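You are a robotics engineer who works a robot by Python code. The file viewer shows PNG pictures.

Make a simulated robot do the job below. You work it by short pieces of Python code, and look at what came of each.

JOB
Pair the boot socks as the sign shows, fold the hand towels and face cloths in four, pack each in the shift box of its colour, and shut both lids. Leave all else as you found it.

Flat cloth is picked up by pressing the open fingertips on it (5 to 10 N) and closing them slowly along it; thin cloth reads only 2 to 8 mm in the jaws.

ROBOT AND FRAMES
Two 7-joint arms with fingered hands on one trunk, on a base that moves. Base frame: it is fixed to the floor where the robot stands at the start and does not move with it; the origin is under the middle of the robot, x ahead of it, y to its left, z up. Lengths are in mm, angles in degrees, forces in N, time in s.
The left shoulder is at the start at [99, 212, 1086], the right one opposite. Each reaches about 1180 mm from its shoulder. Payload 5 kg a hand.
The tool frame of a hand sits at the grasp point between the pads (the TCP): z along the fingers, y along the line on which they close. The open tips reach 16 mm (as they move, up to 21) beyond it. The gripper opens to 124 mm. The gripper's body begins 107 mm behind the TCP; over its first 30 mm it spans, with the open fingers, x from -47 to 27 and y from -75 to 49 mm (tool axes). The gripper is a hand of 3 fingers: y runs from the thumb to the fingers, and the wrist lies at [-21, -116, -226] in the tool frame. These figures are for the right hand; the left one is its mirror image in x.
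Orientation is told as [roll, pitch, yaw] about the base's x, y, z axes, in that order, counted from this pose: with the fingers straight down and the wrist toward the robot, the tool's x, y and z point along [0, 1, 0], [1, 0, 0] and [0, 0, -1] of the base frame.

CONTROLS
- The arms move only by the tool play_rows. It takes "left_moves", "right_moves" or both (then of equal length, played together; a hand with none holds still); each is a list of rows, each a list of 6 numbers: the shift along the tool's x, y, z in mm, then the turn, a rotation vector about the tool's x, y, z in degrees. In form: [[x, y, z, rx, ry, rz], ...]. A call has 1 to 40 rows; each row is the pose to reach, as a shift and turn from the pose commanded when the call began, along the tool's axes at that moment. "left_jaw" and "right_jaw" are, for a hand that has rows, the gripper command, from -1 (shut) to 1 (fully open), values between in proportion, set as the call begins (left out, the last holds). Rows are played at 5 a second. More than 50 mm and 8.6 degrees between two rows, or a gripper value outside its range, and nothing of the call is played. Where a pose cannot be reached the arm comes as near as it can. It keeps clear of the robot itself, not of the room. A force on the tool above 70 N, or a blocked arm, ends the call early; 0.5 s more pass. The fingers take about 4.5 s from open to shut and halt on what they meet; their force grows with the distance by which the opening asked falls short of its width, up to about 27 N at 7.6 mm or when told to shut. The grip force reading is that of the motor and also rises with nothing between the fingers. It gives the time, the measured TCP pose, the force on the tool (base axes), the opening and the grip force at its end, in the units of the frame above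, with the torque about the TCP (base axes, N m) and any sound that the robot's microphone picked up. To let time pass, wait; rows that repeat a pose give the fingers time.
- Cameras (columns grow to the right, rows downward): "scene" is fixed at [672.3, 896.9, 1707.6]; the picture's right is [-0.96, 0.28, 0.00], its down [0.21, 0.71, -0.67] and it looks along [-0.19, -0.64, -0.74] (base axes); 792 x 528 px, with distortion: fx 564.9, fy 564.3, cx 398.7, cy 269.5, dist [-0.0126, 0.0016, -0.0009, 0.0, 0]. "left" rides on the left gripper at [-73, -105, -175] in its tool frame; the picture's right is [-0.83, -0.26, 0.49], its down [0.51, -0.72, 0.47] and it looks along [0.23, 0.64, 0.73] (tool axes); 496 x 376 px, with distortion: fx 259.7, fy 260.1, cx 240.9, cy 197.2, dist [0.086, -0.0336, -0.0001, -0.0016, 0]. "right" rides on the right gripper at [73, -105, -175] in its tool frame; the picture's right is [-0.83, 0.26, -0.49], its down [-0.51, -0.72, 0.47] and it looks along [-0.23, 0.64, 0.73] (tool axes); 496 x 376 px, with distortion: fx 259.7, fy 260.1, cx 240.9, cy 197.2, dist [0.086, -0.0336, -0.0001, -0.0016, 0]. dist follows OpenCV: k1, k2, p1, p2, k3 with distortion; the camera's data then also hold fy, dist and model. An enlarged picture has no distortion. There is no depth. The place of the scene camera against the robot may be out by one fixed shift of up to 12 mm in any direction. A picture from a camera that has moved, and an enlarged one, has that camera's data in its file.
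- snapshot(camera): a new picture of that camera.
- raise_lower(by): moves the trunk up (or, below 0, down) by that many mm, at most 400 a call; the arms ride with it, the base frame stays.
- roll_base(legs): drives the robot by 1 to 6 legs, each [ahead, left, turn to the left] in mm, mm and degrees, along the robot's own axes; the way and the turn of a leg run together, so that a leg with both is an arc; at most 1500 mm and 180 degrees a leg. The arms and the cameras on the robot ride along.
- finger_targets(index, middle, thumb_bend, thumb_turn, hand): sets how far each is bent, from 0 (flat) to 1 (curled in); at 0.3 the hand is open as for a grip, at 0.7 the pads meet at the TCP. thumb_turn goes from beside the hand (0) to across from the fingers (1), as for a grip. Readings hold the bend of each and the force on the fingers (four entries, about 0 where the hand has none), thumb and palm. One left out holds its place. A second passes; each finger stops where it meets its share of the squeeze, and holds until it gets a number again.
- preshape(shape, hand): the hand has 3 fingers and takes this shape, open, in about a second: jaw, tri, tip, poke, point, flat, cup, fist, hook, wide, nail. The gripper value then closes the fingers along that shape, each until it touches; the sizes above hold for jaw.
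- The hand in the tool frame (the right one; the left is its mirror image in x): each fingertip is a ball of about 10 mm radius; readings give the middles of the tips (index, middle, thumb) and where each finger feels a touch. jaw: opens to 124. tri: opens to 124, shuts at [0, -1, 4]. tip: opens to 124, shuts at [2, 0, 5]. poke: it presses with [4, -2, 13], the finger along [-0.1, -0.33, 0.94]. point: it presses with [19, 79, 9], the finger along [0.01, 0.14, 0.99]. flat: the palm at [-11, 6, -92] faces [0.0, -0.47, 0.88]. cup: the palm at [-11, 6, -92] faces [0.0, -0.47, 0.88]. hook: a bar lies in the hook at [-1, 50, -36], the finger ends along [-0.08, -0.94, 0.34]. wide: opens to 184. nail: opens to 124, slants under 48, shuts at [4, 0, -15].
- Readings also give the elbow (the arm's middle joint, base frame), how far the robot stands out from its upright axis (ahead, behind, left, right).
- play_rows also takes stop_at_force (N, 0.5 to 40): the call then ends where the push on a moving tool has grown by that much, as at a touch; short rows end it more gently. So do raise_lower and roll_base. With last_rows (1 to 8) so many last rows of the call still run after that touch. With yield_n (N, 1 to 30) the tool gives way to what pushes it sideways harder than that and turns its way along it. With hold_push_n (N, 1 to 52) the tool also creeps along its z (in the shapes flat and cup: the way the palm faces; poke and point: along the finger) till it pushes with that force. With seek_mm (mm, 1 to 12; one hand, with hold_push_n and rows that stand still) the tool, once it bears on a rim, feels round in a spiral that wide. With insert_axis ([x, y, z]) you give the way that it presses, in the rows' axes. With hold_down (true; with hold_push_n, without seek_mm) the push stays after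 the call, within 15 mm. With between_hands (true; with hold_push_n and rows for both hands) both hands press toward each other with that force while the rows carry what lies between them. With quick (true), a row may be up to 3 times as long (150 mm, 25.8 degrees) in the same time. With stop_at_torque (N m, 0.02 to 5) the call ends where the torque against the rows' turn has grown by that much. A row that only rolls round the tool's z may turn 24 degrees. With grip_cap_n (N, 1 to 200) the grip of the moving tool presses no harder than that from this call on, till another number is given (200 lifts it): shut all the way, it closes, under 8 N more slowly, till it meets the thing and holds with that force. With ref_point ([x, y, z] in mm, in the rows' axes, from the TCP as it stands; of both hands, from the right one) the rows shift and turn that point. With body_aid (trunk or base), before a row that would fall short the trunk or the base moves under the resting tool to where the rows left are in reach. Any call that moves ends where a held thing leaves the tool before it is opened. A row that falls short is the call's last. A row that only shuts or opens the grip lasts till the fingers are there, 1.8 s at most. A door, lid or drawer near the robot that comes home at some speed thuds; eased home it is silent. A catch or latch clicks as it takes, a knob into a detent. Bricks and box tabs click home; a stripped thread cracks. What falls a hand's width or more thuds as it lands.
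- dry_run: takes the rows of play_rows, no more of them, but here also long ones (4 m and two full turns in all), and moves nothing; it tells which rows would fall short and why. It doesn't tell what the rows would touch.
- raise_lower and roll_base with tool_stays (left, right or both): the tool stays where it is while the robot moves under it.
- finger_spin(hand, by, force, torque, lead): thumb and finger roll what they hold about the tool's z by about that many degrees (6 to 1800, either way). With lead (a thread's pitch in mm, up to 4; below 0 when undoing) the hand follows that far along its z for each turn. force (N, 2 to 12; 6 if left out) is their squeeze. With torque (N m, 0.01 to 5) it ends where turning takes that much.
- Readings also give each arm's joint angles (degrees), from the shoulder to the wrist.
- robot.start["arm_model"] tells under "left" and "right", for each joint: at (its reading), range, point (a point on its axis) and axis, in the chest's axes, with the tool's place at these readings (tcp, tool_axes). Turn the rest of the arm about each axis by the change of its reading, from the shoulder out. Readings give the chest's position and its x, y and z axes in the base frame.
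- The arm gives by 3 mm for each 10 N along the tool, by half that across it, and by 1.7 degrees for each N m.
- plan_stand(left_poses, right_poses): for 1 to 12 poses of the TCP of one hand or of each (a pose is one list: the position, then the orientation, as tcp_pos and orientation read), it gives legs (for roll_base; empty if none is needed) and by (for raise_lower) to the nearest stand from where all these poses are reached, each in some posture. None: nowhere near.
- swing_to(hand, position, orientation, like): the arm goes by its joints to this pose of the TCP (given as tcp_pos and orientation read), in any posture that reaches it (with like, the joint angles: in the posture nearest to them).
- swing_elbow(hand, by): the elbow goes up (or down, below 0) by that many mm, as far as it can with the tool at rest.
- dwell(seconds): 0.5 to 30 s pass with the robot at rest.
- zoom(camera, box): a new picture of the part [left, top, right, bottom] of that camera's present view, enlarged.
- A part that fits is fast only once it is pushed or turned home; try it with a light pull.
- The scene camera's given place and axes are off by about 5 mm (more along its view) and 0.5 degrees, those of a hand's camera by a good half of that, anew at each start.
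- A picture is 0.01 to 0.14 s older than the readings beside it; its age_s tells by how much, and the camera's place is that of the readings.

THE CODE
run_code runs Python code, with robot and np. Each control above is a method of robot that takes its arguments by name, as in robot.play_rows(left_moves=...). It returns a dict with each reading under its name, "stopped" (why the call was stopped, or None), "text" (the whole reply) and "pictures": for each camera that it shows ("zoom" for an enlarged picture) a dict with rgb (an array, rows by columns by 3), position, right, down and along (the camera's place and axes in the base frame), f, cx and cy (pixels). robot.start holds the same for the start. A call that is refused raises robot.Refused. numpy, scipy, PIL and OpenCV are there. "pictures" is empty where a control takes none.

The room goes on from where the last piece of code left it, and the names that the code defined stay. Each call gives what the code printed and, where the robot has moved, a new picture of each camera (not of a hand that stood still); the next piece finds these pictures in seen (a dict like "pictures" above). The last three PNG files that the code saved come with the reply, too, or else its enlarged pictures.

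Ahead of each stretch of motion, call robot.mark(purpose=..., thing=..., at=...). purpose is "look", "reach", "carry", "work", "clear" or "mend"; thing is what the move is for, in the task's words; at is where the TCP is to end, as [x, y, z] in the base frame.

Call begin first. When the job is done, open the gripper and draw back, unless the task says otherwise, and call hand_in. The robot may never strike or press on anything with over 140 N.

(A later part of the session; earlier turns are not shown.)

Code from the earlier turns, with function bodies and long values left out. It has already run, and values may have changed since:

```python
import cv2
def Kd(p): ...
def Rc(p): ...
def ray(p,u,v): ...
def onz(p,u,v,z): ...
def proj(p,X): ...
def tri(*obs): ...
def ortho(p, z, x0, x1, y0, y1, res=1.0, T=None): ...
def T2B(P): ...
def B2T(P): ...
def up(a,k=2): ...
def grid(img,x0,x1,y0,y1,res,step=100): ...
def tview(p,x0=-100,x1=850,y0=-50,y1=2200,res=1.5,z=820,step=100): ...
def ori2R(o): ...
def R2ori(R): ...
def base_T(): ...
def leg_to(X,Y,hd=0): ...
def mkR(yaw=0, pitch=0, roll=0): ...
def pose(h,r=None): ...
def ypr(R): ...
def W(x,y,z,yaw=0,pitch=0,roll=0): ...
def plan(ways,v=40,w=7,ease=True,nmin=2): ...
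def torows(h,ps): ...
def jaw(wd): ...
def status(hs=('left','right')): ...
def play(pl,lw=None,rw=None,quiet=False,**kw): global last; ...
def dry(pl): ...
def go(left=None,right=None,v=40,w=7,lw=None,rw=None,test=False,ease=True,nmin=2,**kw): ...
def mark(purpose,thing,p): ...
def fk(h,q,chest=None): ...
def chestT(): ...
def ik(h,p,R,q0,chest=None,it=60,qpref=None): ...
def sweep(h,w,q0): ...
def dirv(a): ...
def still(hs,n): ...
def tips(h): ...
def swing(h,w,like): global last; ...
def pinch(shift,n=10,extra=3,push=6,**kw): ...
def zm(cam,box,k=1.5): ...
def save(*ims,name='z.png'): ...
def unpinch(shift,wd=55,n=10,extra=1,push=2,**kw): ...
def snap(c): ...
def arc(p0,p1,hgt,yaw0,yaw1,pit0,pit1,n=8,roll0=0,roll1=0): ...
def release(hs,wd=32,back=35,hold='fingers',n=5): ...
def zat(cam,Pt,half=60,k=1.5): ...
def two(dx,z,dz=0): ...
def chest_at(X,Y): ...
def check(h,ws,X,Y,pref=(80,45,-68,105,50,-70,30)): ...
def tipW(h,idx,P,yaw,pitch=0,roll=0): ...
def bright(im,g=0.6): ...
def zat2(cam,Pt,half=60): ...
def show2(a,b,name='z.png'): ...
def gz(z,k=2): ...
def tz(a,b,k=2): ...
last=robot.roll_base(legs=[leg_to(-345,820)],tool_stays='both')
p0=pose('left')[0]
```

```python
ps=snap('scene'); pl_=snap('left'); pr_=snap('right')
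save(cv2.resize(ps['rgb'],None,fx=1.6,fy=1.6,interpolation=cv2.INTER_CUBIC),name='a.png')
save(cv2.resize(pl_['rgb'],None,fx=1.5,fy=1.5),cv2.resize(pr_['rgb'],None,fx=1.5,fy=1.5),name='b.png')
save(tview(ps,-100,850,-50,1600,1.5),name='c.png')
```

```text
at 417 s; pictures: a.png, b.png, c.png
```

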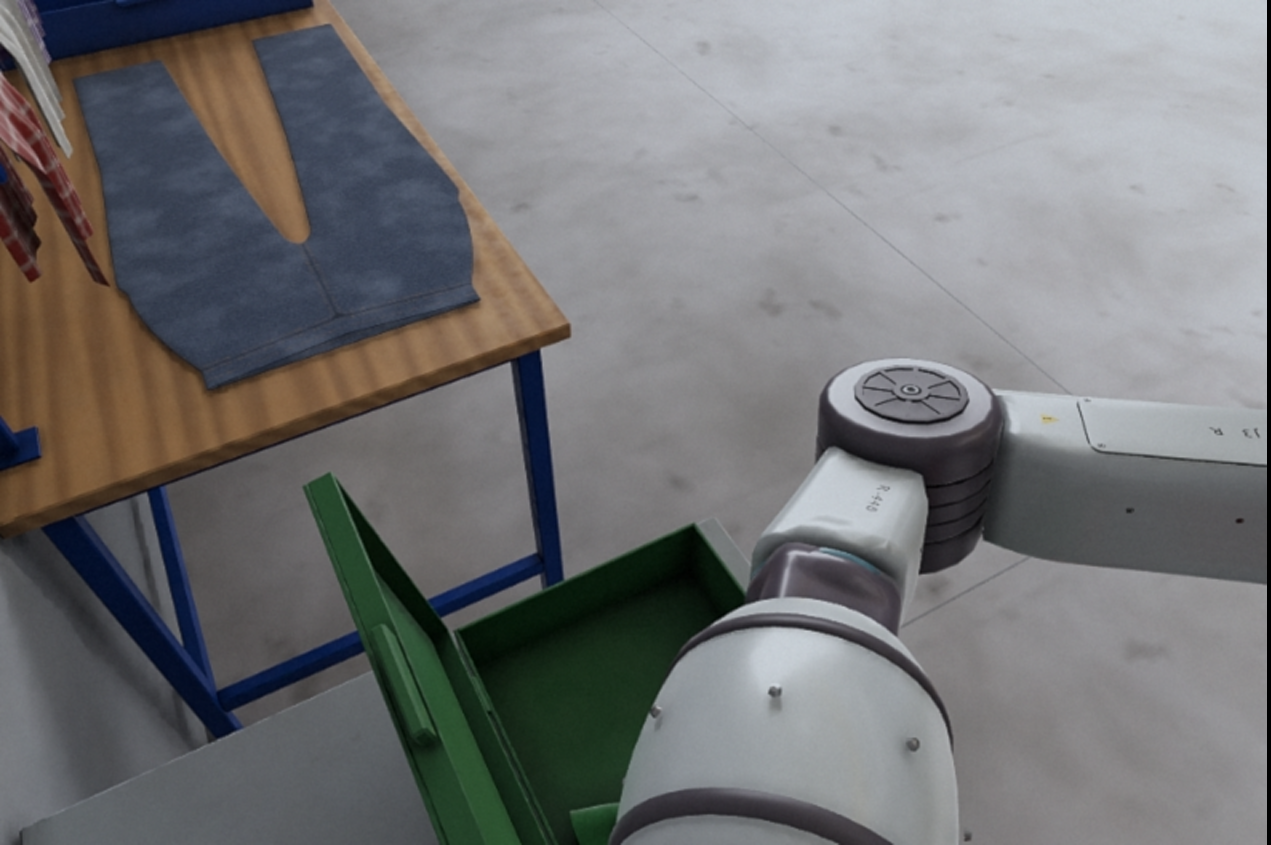

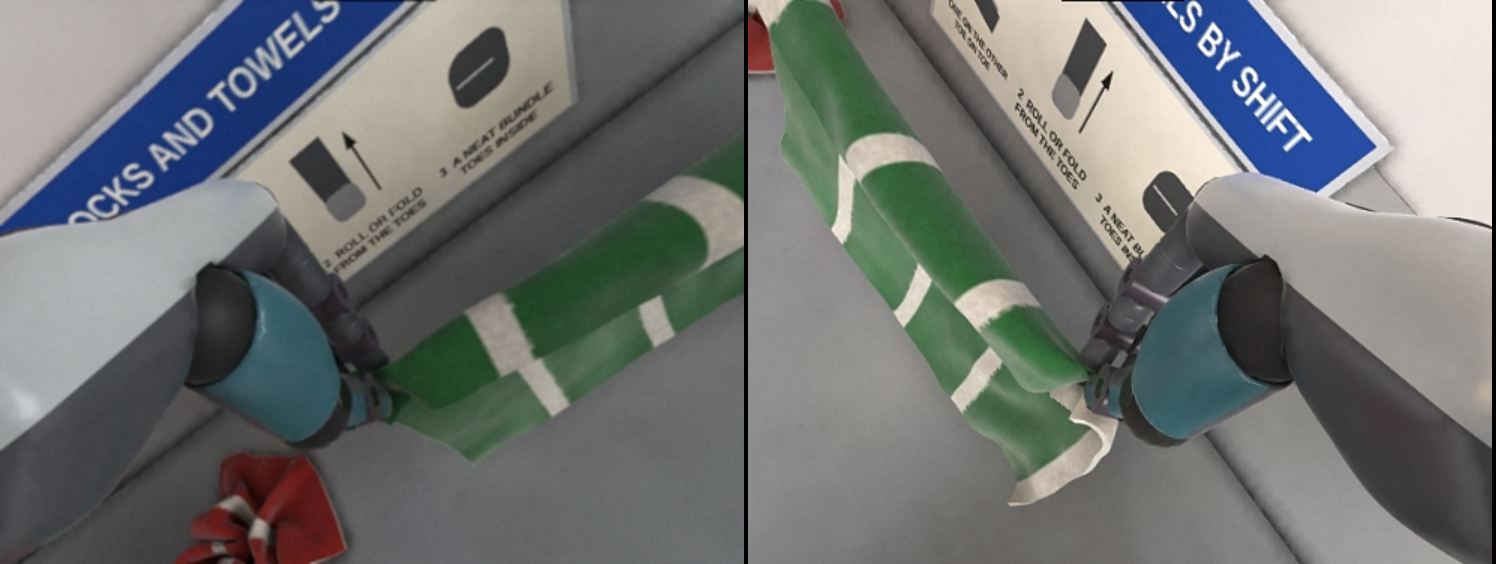

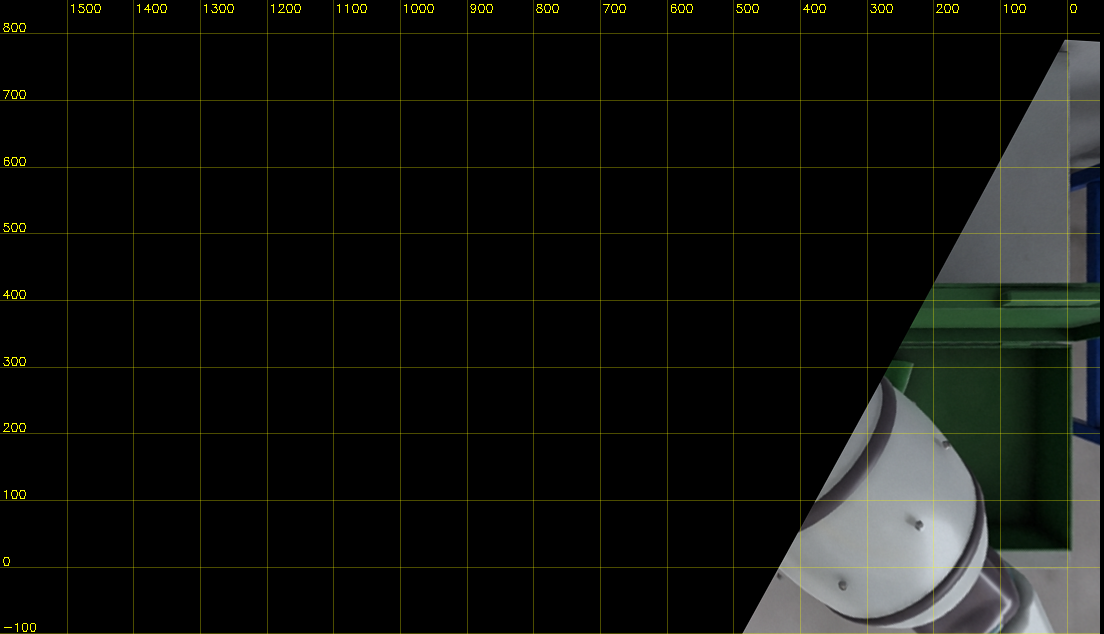

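```python
prof=[(474,1068),(440,1022),(370,955),(290,900),(215,868)]
L=[W(x+2,996,z-1,-8,0) for x,z in prof]
R_=[W(x-2,634,z+1,30,0) for x,z in prof]
r=go(left=L,right=R_,v=22,w=5,test=True); print(r['text'][:300])
if 'every row' in r['text']:
    mark('work','green hand towel',L[-1][0])
    go(left=L,right=R_,v=22,w=5)
    pl_=snap('left'); pr_=snap('right')
    save(tview(pl_,100,620,520,1120,0.8,z=822,step=50),tview(pr_,100,620,520,1120,0.8,z=824,step=50),name='a.png')
```

```text
dry 19 rows: every row is in reach
left fingertips at the last pose, as now bent (base frame): [[405.0, 1305.0, 861.0], [404.0, 1329.0, 863.0], [385.0, 1311.0, 863.0]]
right fingertips at the last pose, as now bent (base frame): [[473.0, 972.0, 865.0], [487.0, 952.0, 866.0], [467.0, 952.0, 867.0]]
every row is in reach
left fingertips at the last pose, as now bent (base frame): [[405.0, 1305.0, 861.0], [404.0, 1329.0, 863.0], [385.0, 1311.0, 863.0]]
right fingertips at the last pose, as now bent (base frame): [[473.0, 972.0, 865.0], [487.0, 952.0, 866.0], [467.0, 952.0, 867.0]]
t 420.7 stopped: None
 left: p[217.8 997.1 867.2] ypr[-8.3  0.   0.1] F[ 0.3 -0.5  0.1] w 0.0 g 27.0 ff [0.0, 0.0, 0.0, 0.1, 0.0, 0.1] elb[ -95.5 1428.3 1126.1] q[ 65  61 -70 131  27 -70  65]
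 right: p[212.6 635.6 869.4] ypr[30.   0.1  0.4] F[ 0.   0.5 -0.6] w 0.0 g 27.5 ff [0.0, 0.0, 0.0, 0.1, 0.1, 0.1] elb[-104.7  185.  1166. ] q[ 72  65 -76 128  40 -53  42]
  > left joints allow a turn about the tool's z of: [240.0, -100.0]
  > right joints allow a turn about the tool's z of: [120.0, -220.0]
at 421 s; pictures: scene, right, left, a.png
```

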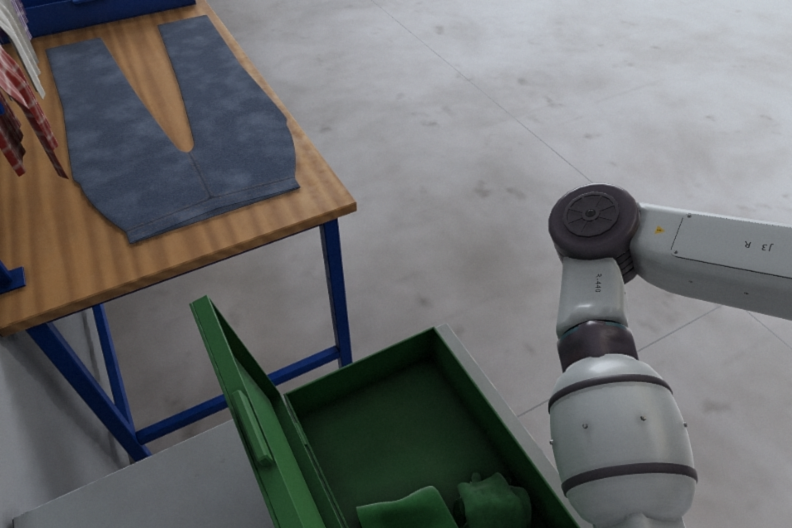

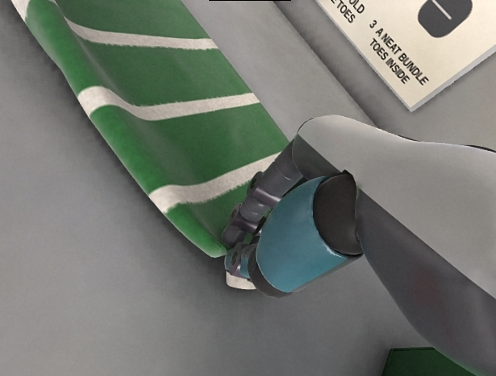

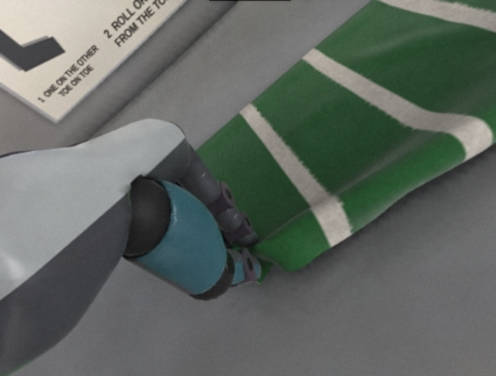

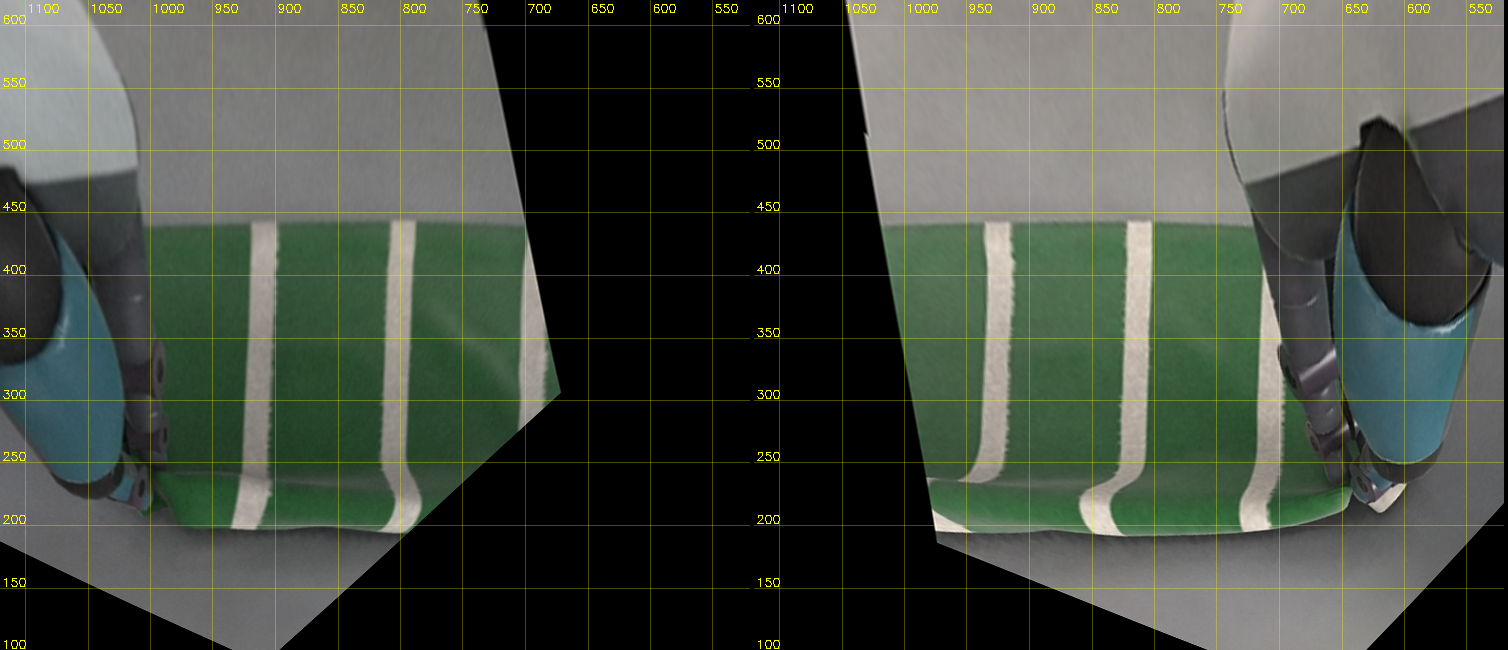

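```python
aL=pose('left')[0].copy(); aR=pose('right')[0].copy()
L=arc(aL,[389,996,854],64,-8,-8,0,22); R_=arc(aR,[385,634,856],64,30,22,0,22)
r=go(left=L,right=R_,v=16,w=4,test=True); print(r['text'][:40])
if 'every row' in r['text']:
    mark('work','green hand towel',L[-1][0])
    go(left=L[:4],right=R_[:4],v=16,w=4)
    pl_=snap('left'); pr_=snap('right')
    save(tview(pl_,100,620,520,1120,0.8,z=822,step=50),tview(pr_,100,620,520,1120,0.8,z=824,step=50),name='a.png')
```

```text
dry 16 rows: every row is in reach
left fingertips at the last pose, as now bent (base frame): [[570.0, 1341.0, 846.0], [569.0, 1365.0, 848.0], [552.0, 1348.0, 856.0]]
right fingertips at the last pose, as now bent (base frame): [[642.0, 1006.0, 849.0], [653.0, 985.0, 851.0], [634.0, 989.0, 858.0]]
every row is in reach
left fingertips at
t 422.6 stopped: stopped in row 7 (right hand): the held thing left the tool; the commanded pose is now the measured one
 left: p[285.7 996.  922.4] ypr[-7.9  9.2  0.1] F[ 0.2 -0.5  0. ] w 0.0 g 27.2 ff [0.0, 0.0, 0.0, 0.0, 0.0, 0.0] elb[ -31.1 1398.6 1143.9] q[ 76  55 -67 121  47 -78  55]
 right: p[280.3 634.5 925.4] ypr[26.6  9.3 -0.2] F[ 0.1  0.2 -0.9] w 0.0 g 27.1 ff [0.0, 0.0, 0.1, 0.1, 0.0, 0.1] elb[ -35.6  218.7 1180.1] q[ 83  57 -75 119  57 -67  36]
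  > left joints allow a turn about the tool's z of: [220.0, -110.0]
  > right joints allow a turn about the tool's z of: [130.0, -200.0]
  > stopped in row 7 (right hand): the held thing left the tool; the commanded pose is now the measured one
at 423 s; pictures: scene, right, left, a.png
```

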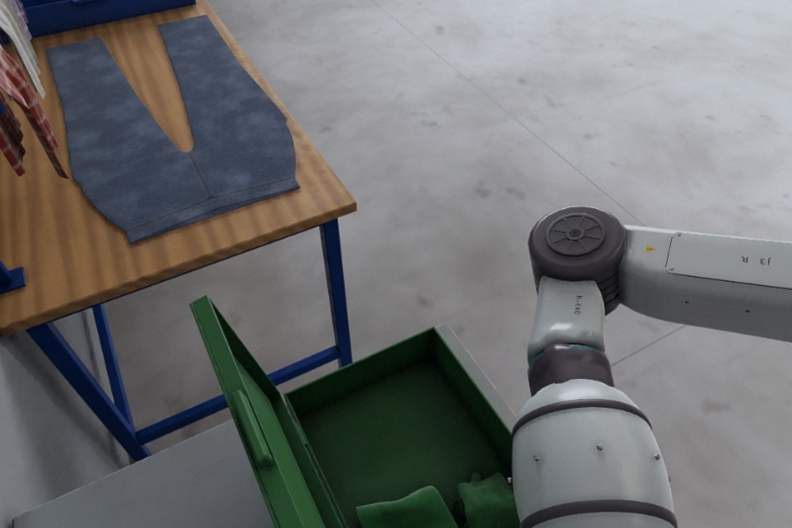

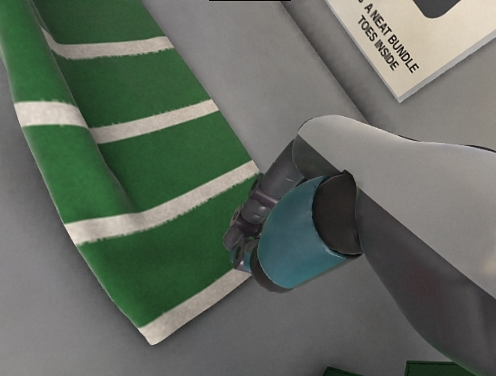

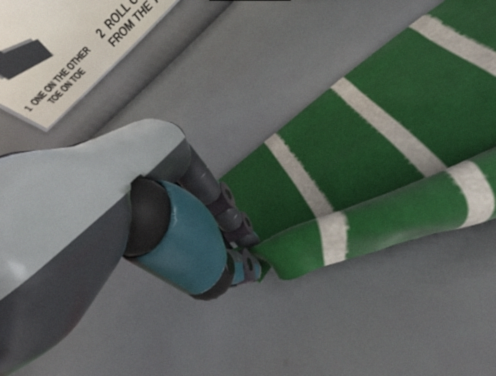

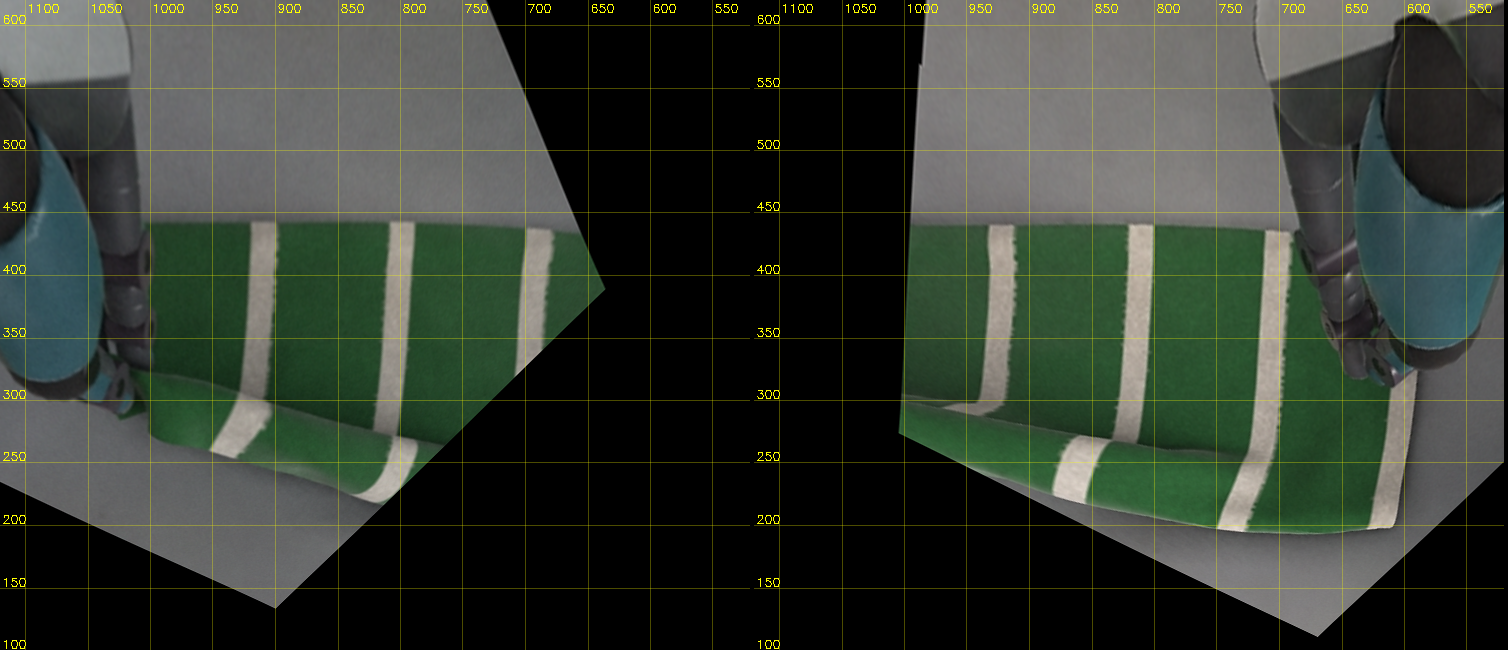

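```python
a=zm('right',[40,170,300,367],1.5); b=zm('right',[0,0,300,227],1.5)
save(a,b,name='a.png')
print(B2T(pr_['position']),B2T(pl_['position']))
for nm,(u,v) in dict(corner=(152,344),s1near=(68,246),s1far=(254,165),s2far=(214,104),s3far=(168,43),side=(250,277)).items():
    print(nm,B2T(onz(pr_,u,v,824)))
```

```text
[ 178.   667.3 1116.6] [ 200.1  933.2 1113.2]
corner [199.2 609.9 824. ]
s1near [189.8 729.9 824. ]
s1far [432.6 702.4 824. ]
s2far [439.  811.2 824. ]
s3far [435.5 920.5 824. ]
side [320.9 588.4 824. ]
at 423 s; pictures: a.png
```

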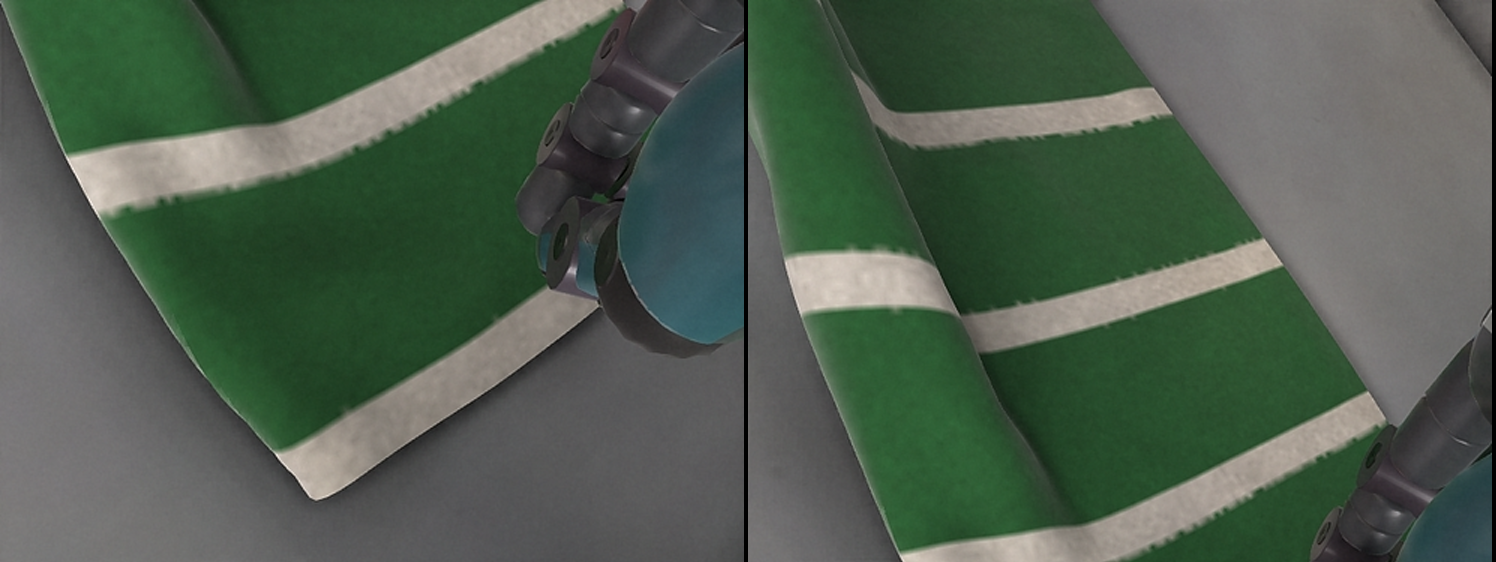

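```python
mark('mend','green hand towel',[380,1022,925])
go(left=[W(245,996,895,-8,4),W(205,996,856,-8,0)],right=[W(330,600,928,14,4),W(372,568,928,2,0)],v=22,w=5,rw=45,quiet=True)
go(left=[W(203,996,860,-8,0),W(205,998,885,-7,0),W(280,1012,922,-3,0),W(378,1022,926,0,0)],v=24,w=5,lw=45)
pl_=snap('left'); pr_=snap('right')
save(tview(pl_,150,550,780,1120,0.55,z=822,step=50),tview(pr_,150,550,500,840,0.55,z=824,step=50),name='a.png')
```

```text
t 427.5 stopped: None
 left: p[ 378.9 1021.6  926.7] ypr[-0.5 -0.1 -0.1] F[0.  0.  0.2] w 45.9 g 0.0 ff [0.0, 0.0, 0.1, 0.1, 0.1, 0.1] elb[ -19.6 1385.8 1135.1] q[ 75  52 -65 112  38 -73  58]
  > left joints allow a turn about the tool's z of: [220.0, -110.0]
at 427 s; pictures: scene, right, left, a.png
```

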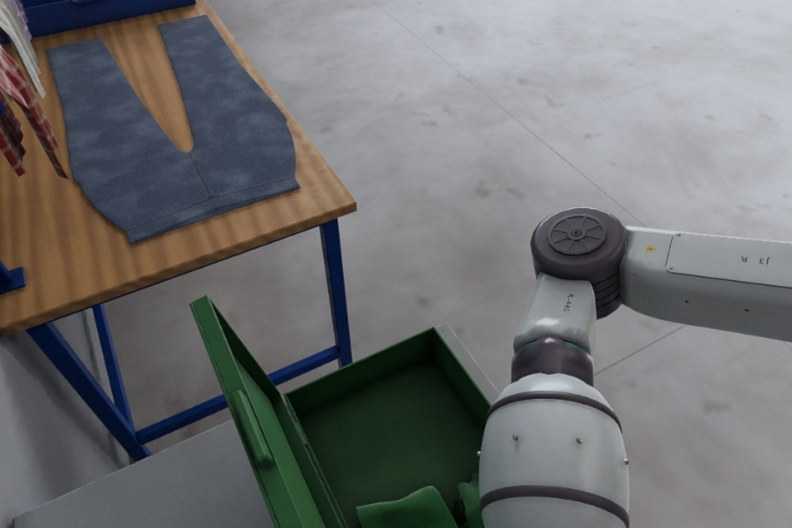

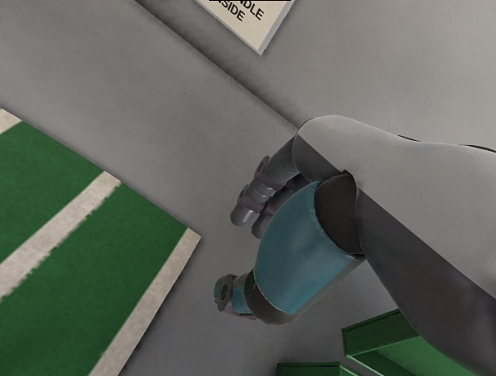

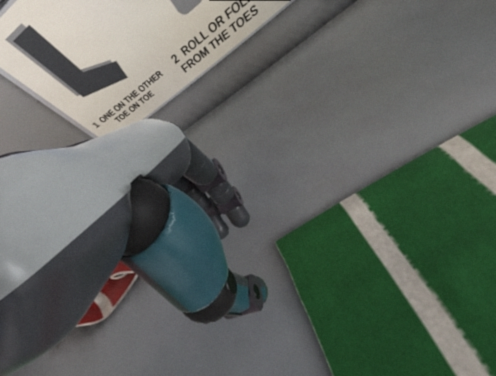

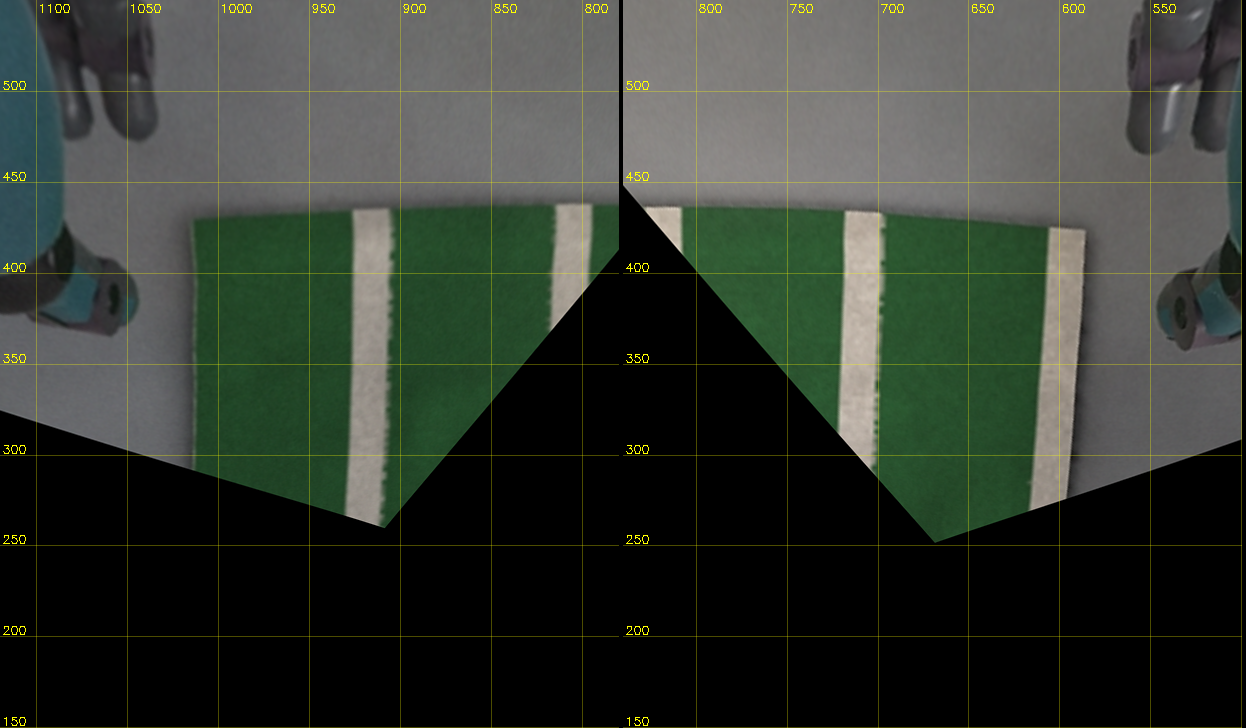

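```python
print(last['left_fingertips'],last['right_fingertips'])
mark('reach','green hand towel',[391,985,838])
go(left=[W(390,988,880,0,-1.5),W(391,985,843,0,-1.5)],right=[W(386,612,882,-2,-1.5),W(387,617,846,-2,-1.5)],v=20,w=5,quiet=True)
play(still(['left','right'],5),hold_push_n=7)
print(tips('left'),tips('right'))
a=zat('left',[400,985,822],90,1.4); b=zat('right',[400,617,822],90,1.4); save(a,b,name='a.png')
```

```text
[[-9.0, 32.3, 4.3], [15.8, 31.7, 4.6], [0.3, -33.7, 4.2]] [[9.4, 31.7, 5.3], [-14.6, 31.8, 4.4], [0.3, -33.1, 3.5]]
t 430.5 stopped: None
 left: p[390.8 984.7 836.9] ypr[ 0.2 -1.4 -0. ] F[-0.3  0.2  8. ] w 46.2 g 0.2 ff [0.0, 0.0, 0.0, 0.0, 0.0, 0.1] elb[  -8.5 1348.4 1087. ] q[ 70  46 -68 106  28 -68  62]
 right: p[387.1 617.5 839.7] ypr[-2.4 -1.3 -0.2] F[-0.5 -1.   8.9] w 44.9 g 0.0 ff [0.0, 0.1, 0.0, 0.1, 0.0, 0.1] elb[ -13.6  263.  1116. ] q[ 74  49 -74 106  30 -66  66]
  > left_mean force: [0.11, 0.09, 3.18]
  > right_mean force: [-0.38, -0.42, 3.42]
  > left joints allow a turn about the tool's z of: [220.0, -120.0]
  > right joints allow a turn about the tool's z of: [120.0, -220.0]
[[ 423.2  975.8  833.4]
 [ 422.5 1000.6  833.1]
 [ 358.4  985.1  833.5]] [[419.3 625.5 835.1]
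 [418.4 601.6 836.1]
 [354.2 617.7 835. ]]
at 430 s; pictures: scene, right, left, a.png
```

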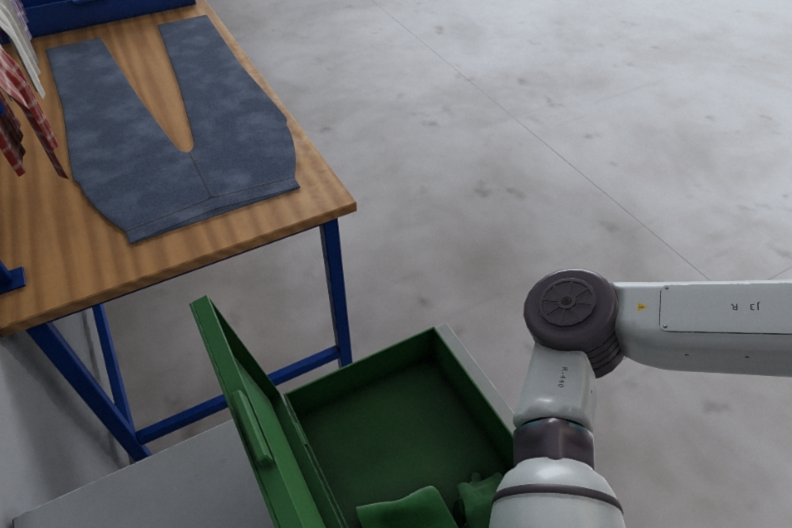

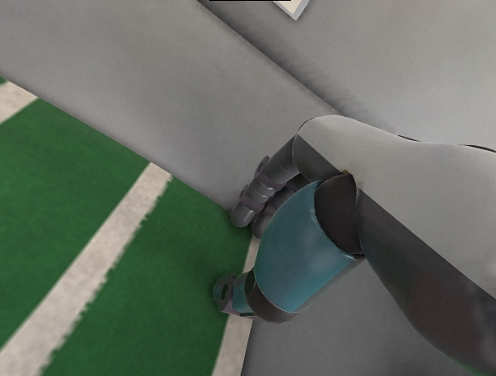

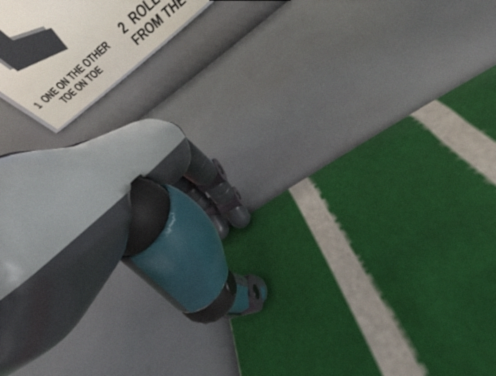

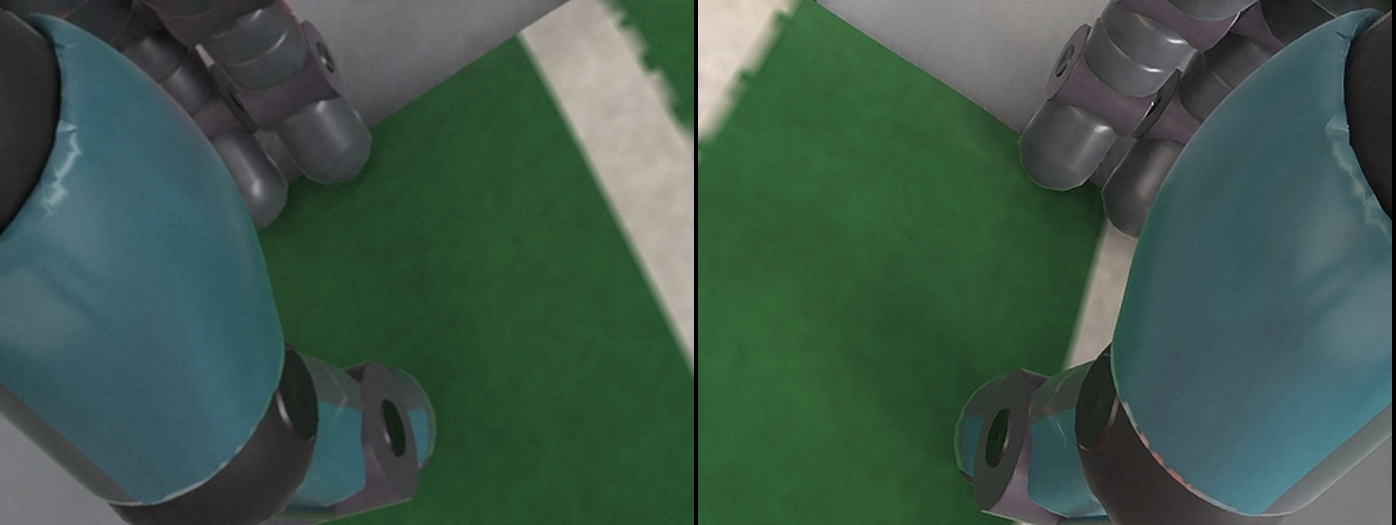

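```python
pinch({'left':-14,'right':-14},n=8,extra=3,push=7)
mark('work','green hand towel',[400,983,900])
go(left=[W(392,983,900,0,0)],right=[W(388,620,902,-2,0)],v=16,w=5)
a=zat('left',pose('left')[0],90,1.4); b=zat('right',pose('right')[0],90,1.4); save(a,b,name='a.png')
```

```text
t 433.2 stopped: None
 left: p[376.4 984.1 837. ] ypr[ 0.2 -1.7  0. ] F[-0.3 -0.2  5.8] w 0.0 g 27.2 ff [0.0, 0.0, 0.1, 0.1, 0.1, 0.0] elb[ -16.4 1354.4 1085. ] q[ 69  47 -68 108  27 -69  63]
 right: p[372.4 617.4 840.1] ypr[-2.4 -1.4 -0.1] F[-2.1  0.9  6.6] w 0.0 g 26.4 ff [0.0, 0.1, 0.1, 0.0, 0.0, 0.1] elb[ -22.   256.9 1115.1] q[ 74  50 -74 109  29 -67  67]
  > left_mean force: [0.14, -0.78, 6.55]
  > right_mean force: [-1.13, 0.51, 7.67]
  > left joints allow a turn about the tool's z of: [220.0, -110.0]
  > right joints allow a turn about the tool's z of: [110.0, -220.0]
t 435.0 stopped: None
 left: p[393.  983.7 896.7] ypr[-0.1  0.   0.1] F[-0.1 -0.4 -0.1] w 0.0 g 26.8 ff [0.0, 0.0, 0.0, 0.1, 0.1, 0.0] elb[   3.7 1353.2 1109.1] q[ 74  47 -66 109  34 -74  60]
 right: p[388.5 619.7 898.9] ypr[-2.   0.1  0. ] F[-0.5  0.1 -0.4] w 0.0 g 27.3 ff [0.0, 0.0, 0.0, 0.1, 0.1, 0.1] elb[  -5.6  257.2 1138.8] q[ 78  50 -72 109  36 -71  63]
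  > left joints allow a turn about the tool's z of: [220.0, -110.0]
  > right joints allow a turn about the tool's z of: [110.0, -220.0]
at 435 s; pictures: scene, right, left, a.png
```

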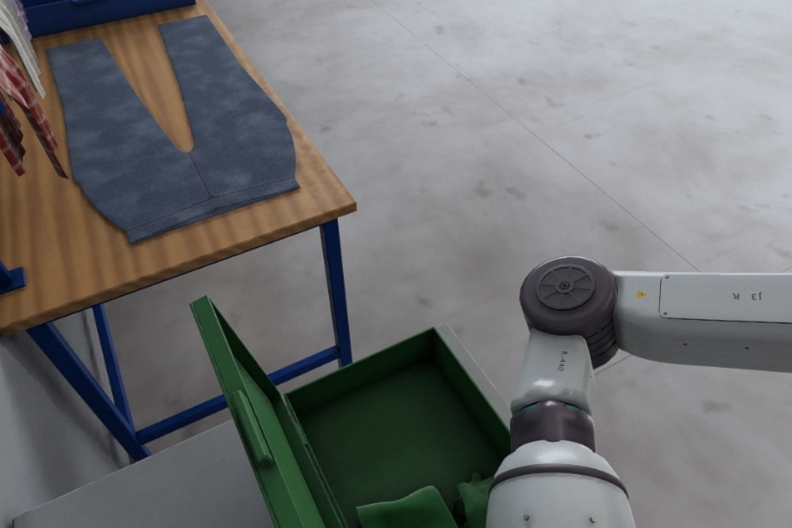

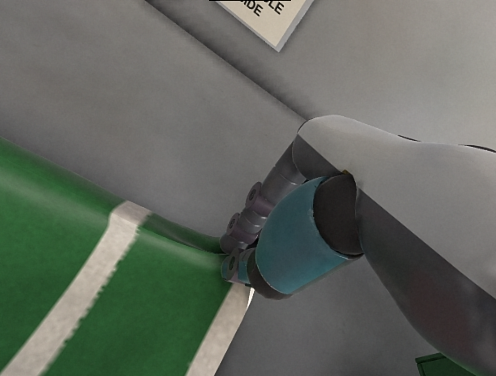

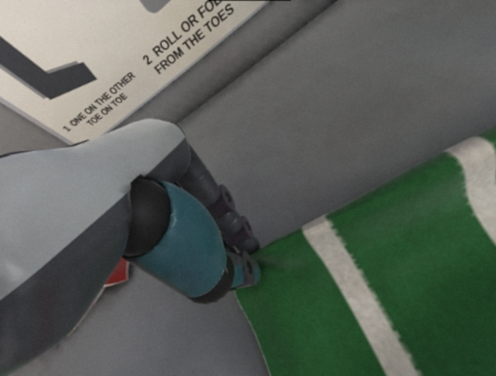

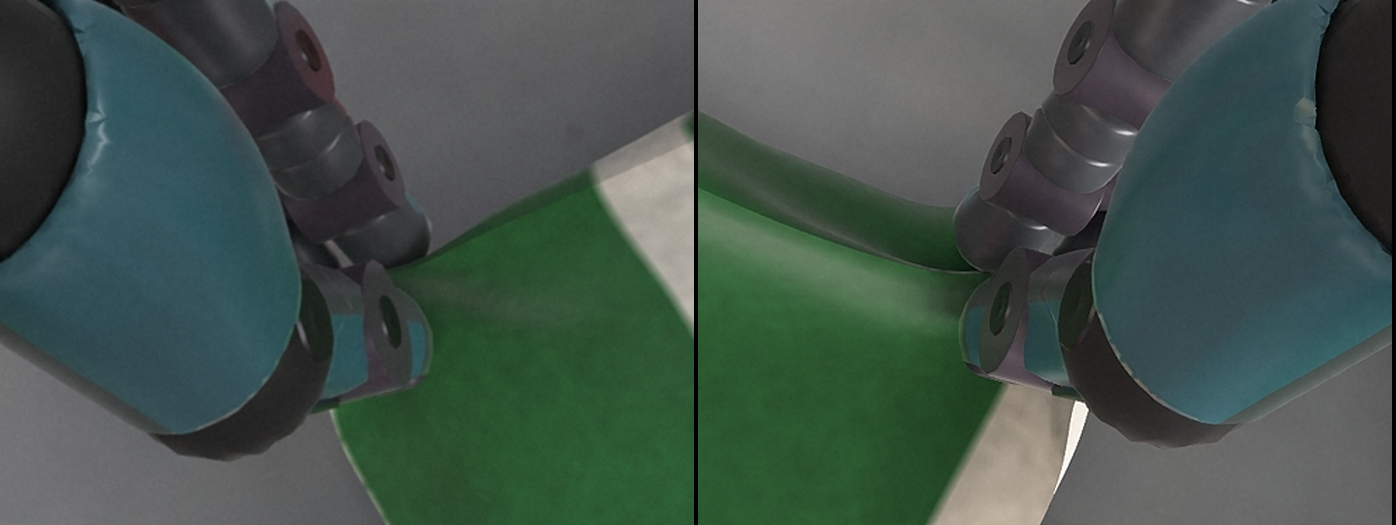

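```python
mark('work','green hand towel',[330,982,1115])
go(left=[W(380,983,1000,0,0),W(330,982,1115,0,0)],right=[W(377,620,1002,-1,0),W(328,621,1117,0,0)],v=26,w=5)
pl_=snap('left'); pr_=snap('right')
save(cv2.resize(pl_['rgb'],None,fx=1.5,fy=1.5),cv2.resize(pr_['rgb'],None,fx=1.5,fy=1.5),name='b.png')
```

```text
t 438.0 stopped: None
 left: p[ 330.3  982.  1114.7] ypr[-0.1 -0.1  0.2] F[ 0.3 -0.3 -0.5] w 0.0 g 27.1 ff [0.0, 0.0, 0.0, 0.0, 0.0, 0.1] elb[  22.7 1374.4 1193.1] q[ 87  50 -57 123  51 -93  60]
 right: p[ 328.3  620.9 1115.6] ypr[-0.1 -0.1  0. ] F[-0.3 -0.  -1.3] w 0.0 g 27.3 ff [0.1, 0.0, 0.0, 0.0, 0.0, 0.0] elb[  -3.7  230.2 1225.1] q[ 92  55 -63 123  54 -88  61]
  > left joints allow a turn about the tool's z of: [230.0, -110.0]
  > right joints allow a turn about the tool's z of: [110.0, -230.0]
at 438 s; pictures: scene, right, left, b.png
```

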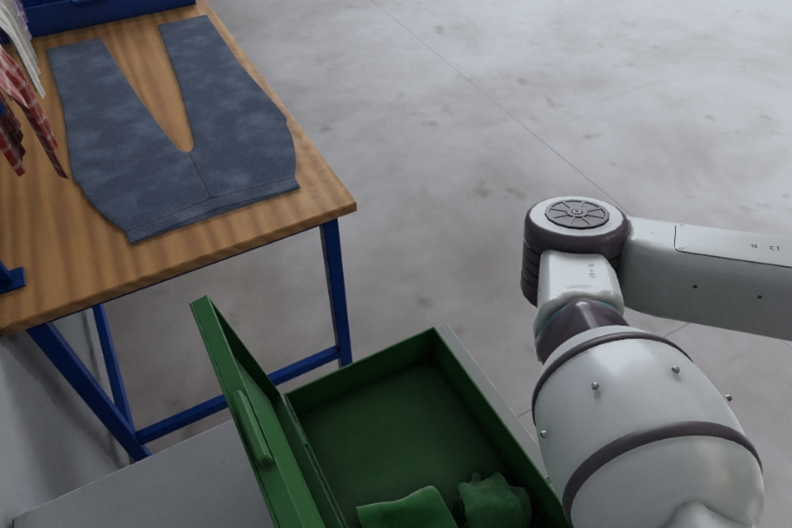

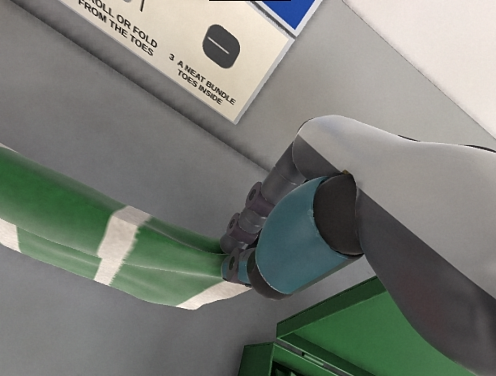

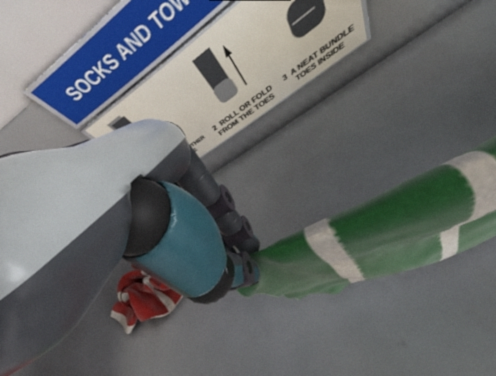

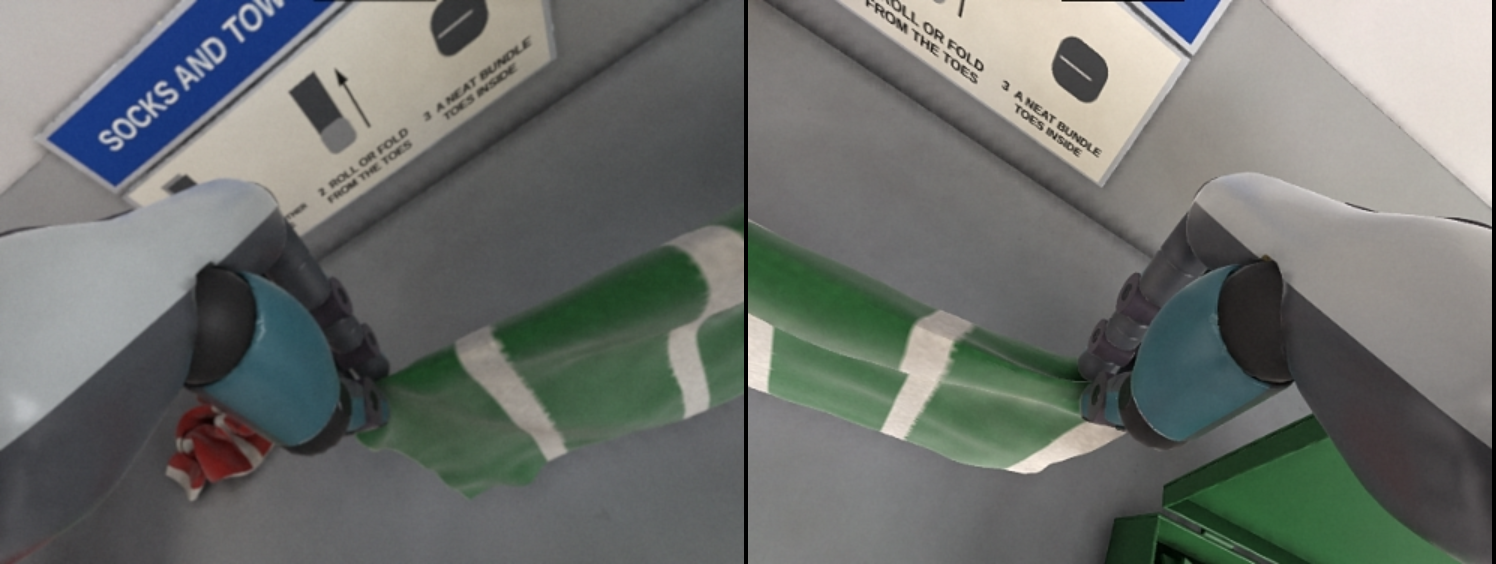

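```python
a=zm('left',[230,200,440,359],1.5); b=zm('right',[30,200,260,374],1.5); save(a,b,name='a.png')
# bottom of middle stripe, seen by both
print(tri((pl_,463,276),(pr_,9,247)))
X,_=tri((pl_,463,276),(pr_,9,247)); print(B2T(X))
for z in (850,870,890):
    print(z,[B2T(onz(pl_,u,v,z)).round(0) for u,v in [(313,331),(370,305),(463,276)]],[B2T(onz(pr_,u,v,z)).round(0) for u,v in [(9,247),(98,290),(185,314)]])
```

```text
(array([ 521.7, 1154.2,  903.8]), [10.8, 10.8])
[302.6 815.1 903.8]
850 [array([ 309., 1013.,  850.]), array([311., 922., 850.]), array([301., 804., 850.])] [array([326., 831., 850.]), array([320., 708., 850.]), array([337., 576., 850.])]
870 [array([ 305., 1008.,  870.]), array([307., 921., 870.]), array([297., 809., 870.])] [array([321., 825., 870.]), array([315., 708., 870.]), array([332., 581., 870.])]
890 [array([ 301., 1003.,  890.]), array([303., 920., 890.]), array([294., 814., 890.])] [array([317., 819., 890.]), array([311., 707., 890.]), array([327., 587., 890.])]
at 442 s; pictures: a.png
```

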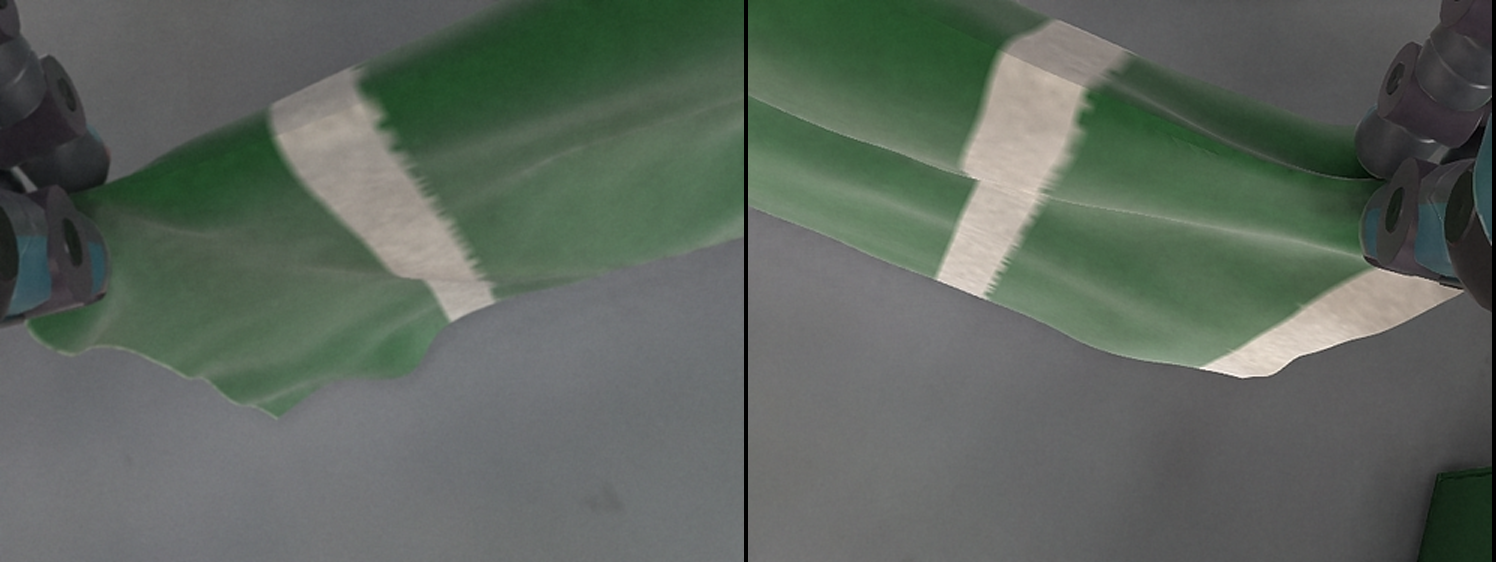

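```python
prof=[(334,1078),(370,1030),(437,966),(535,898)]
L=[W(x,982,z-1,0,0) for x,z in prof]
R_=[W(x-2,621,z+1,0,0) for x,z in prof]
r=go(left=L,right=R_,v=22,w=5,test=True); print(r['text'][:40])
if 'every row' in r['text']:
    mark('work','green hand towel',L[-1][0])
    go(left=L,right=R_,v=22,w=5)
    pl_=snap('left'); pr_=snap('right')
    save(tview(pl_,250,650,720,1100,0.55,z=822,step=50),tview(pr_,250,650,500,880,0.55,z=824,step=50),name='a.png')
```

```text
dry 16 rows: every row is in reach
left fingertips at the last pose, as now bent (base frame): [[716.0, 1359.0, 891.0], [712.0, 1381.0, 891.0], [694.0, 1364.0, 892.0]]
right fingertips at the last pose, as now bent (base frame): [[790.0, 1024.0, 895.0], [795.0, 1002.0, 896.0], [774.0, 1011.0, 896.0]]
every row is in reach
left fingertips at
t 446.3 stopped: None
 left: p[534.4 981.6 895.1] ypr[-0.1  0.4 -0.2] F[-0.3 -0.5  0. ] w 0.0 g 27.0 ff [0.1, 0.0, 0.1, 0.0, 0.0, 0.0] elb[  72.3 1278.4 1115.2] q[ 80  36 -65  84  39 -66  48]
 right: p[532.6 622.2 899.4] ypr[ 0.   0.1 -0. ] F[-0.5  0.2 -1.1] w 0.0 g 27.1 ff [0.0, 0.0, 0.0, 0.0, 0.0, 0.0] elb[  66.   330.6 1140.1] q[ 84  38 -71  84  43 -63  48]
  > left joints allow a turn about the tool's z of: [120.0, -130.0]
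  > right joints allow a turn about the tool's z of: [140.0, -120.0]
at 447 s; pictures: scene, right, left, a.png
```

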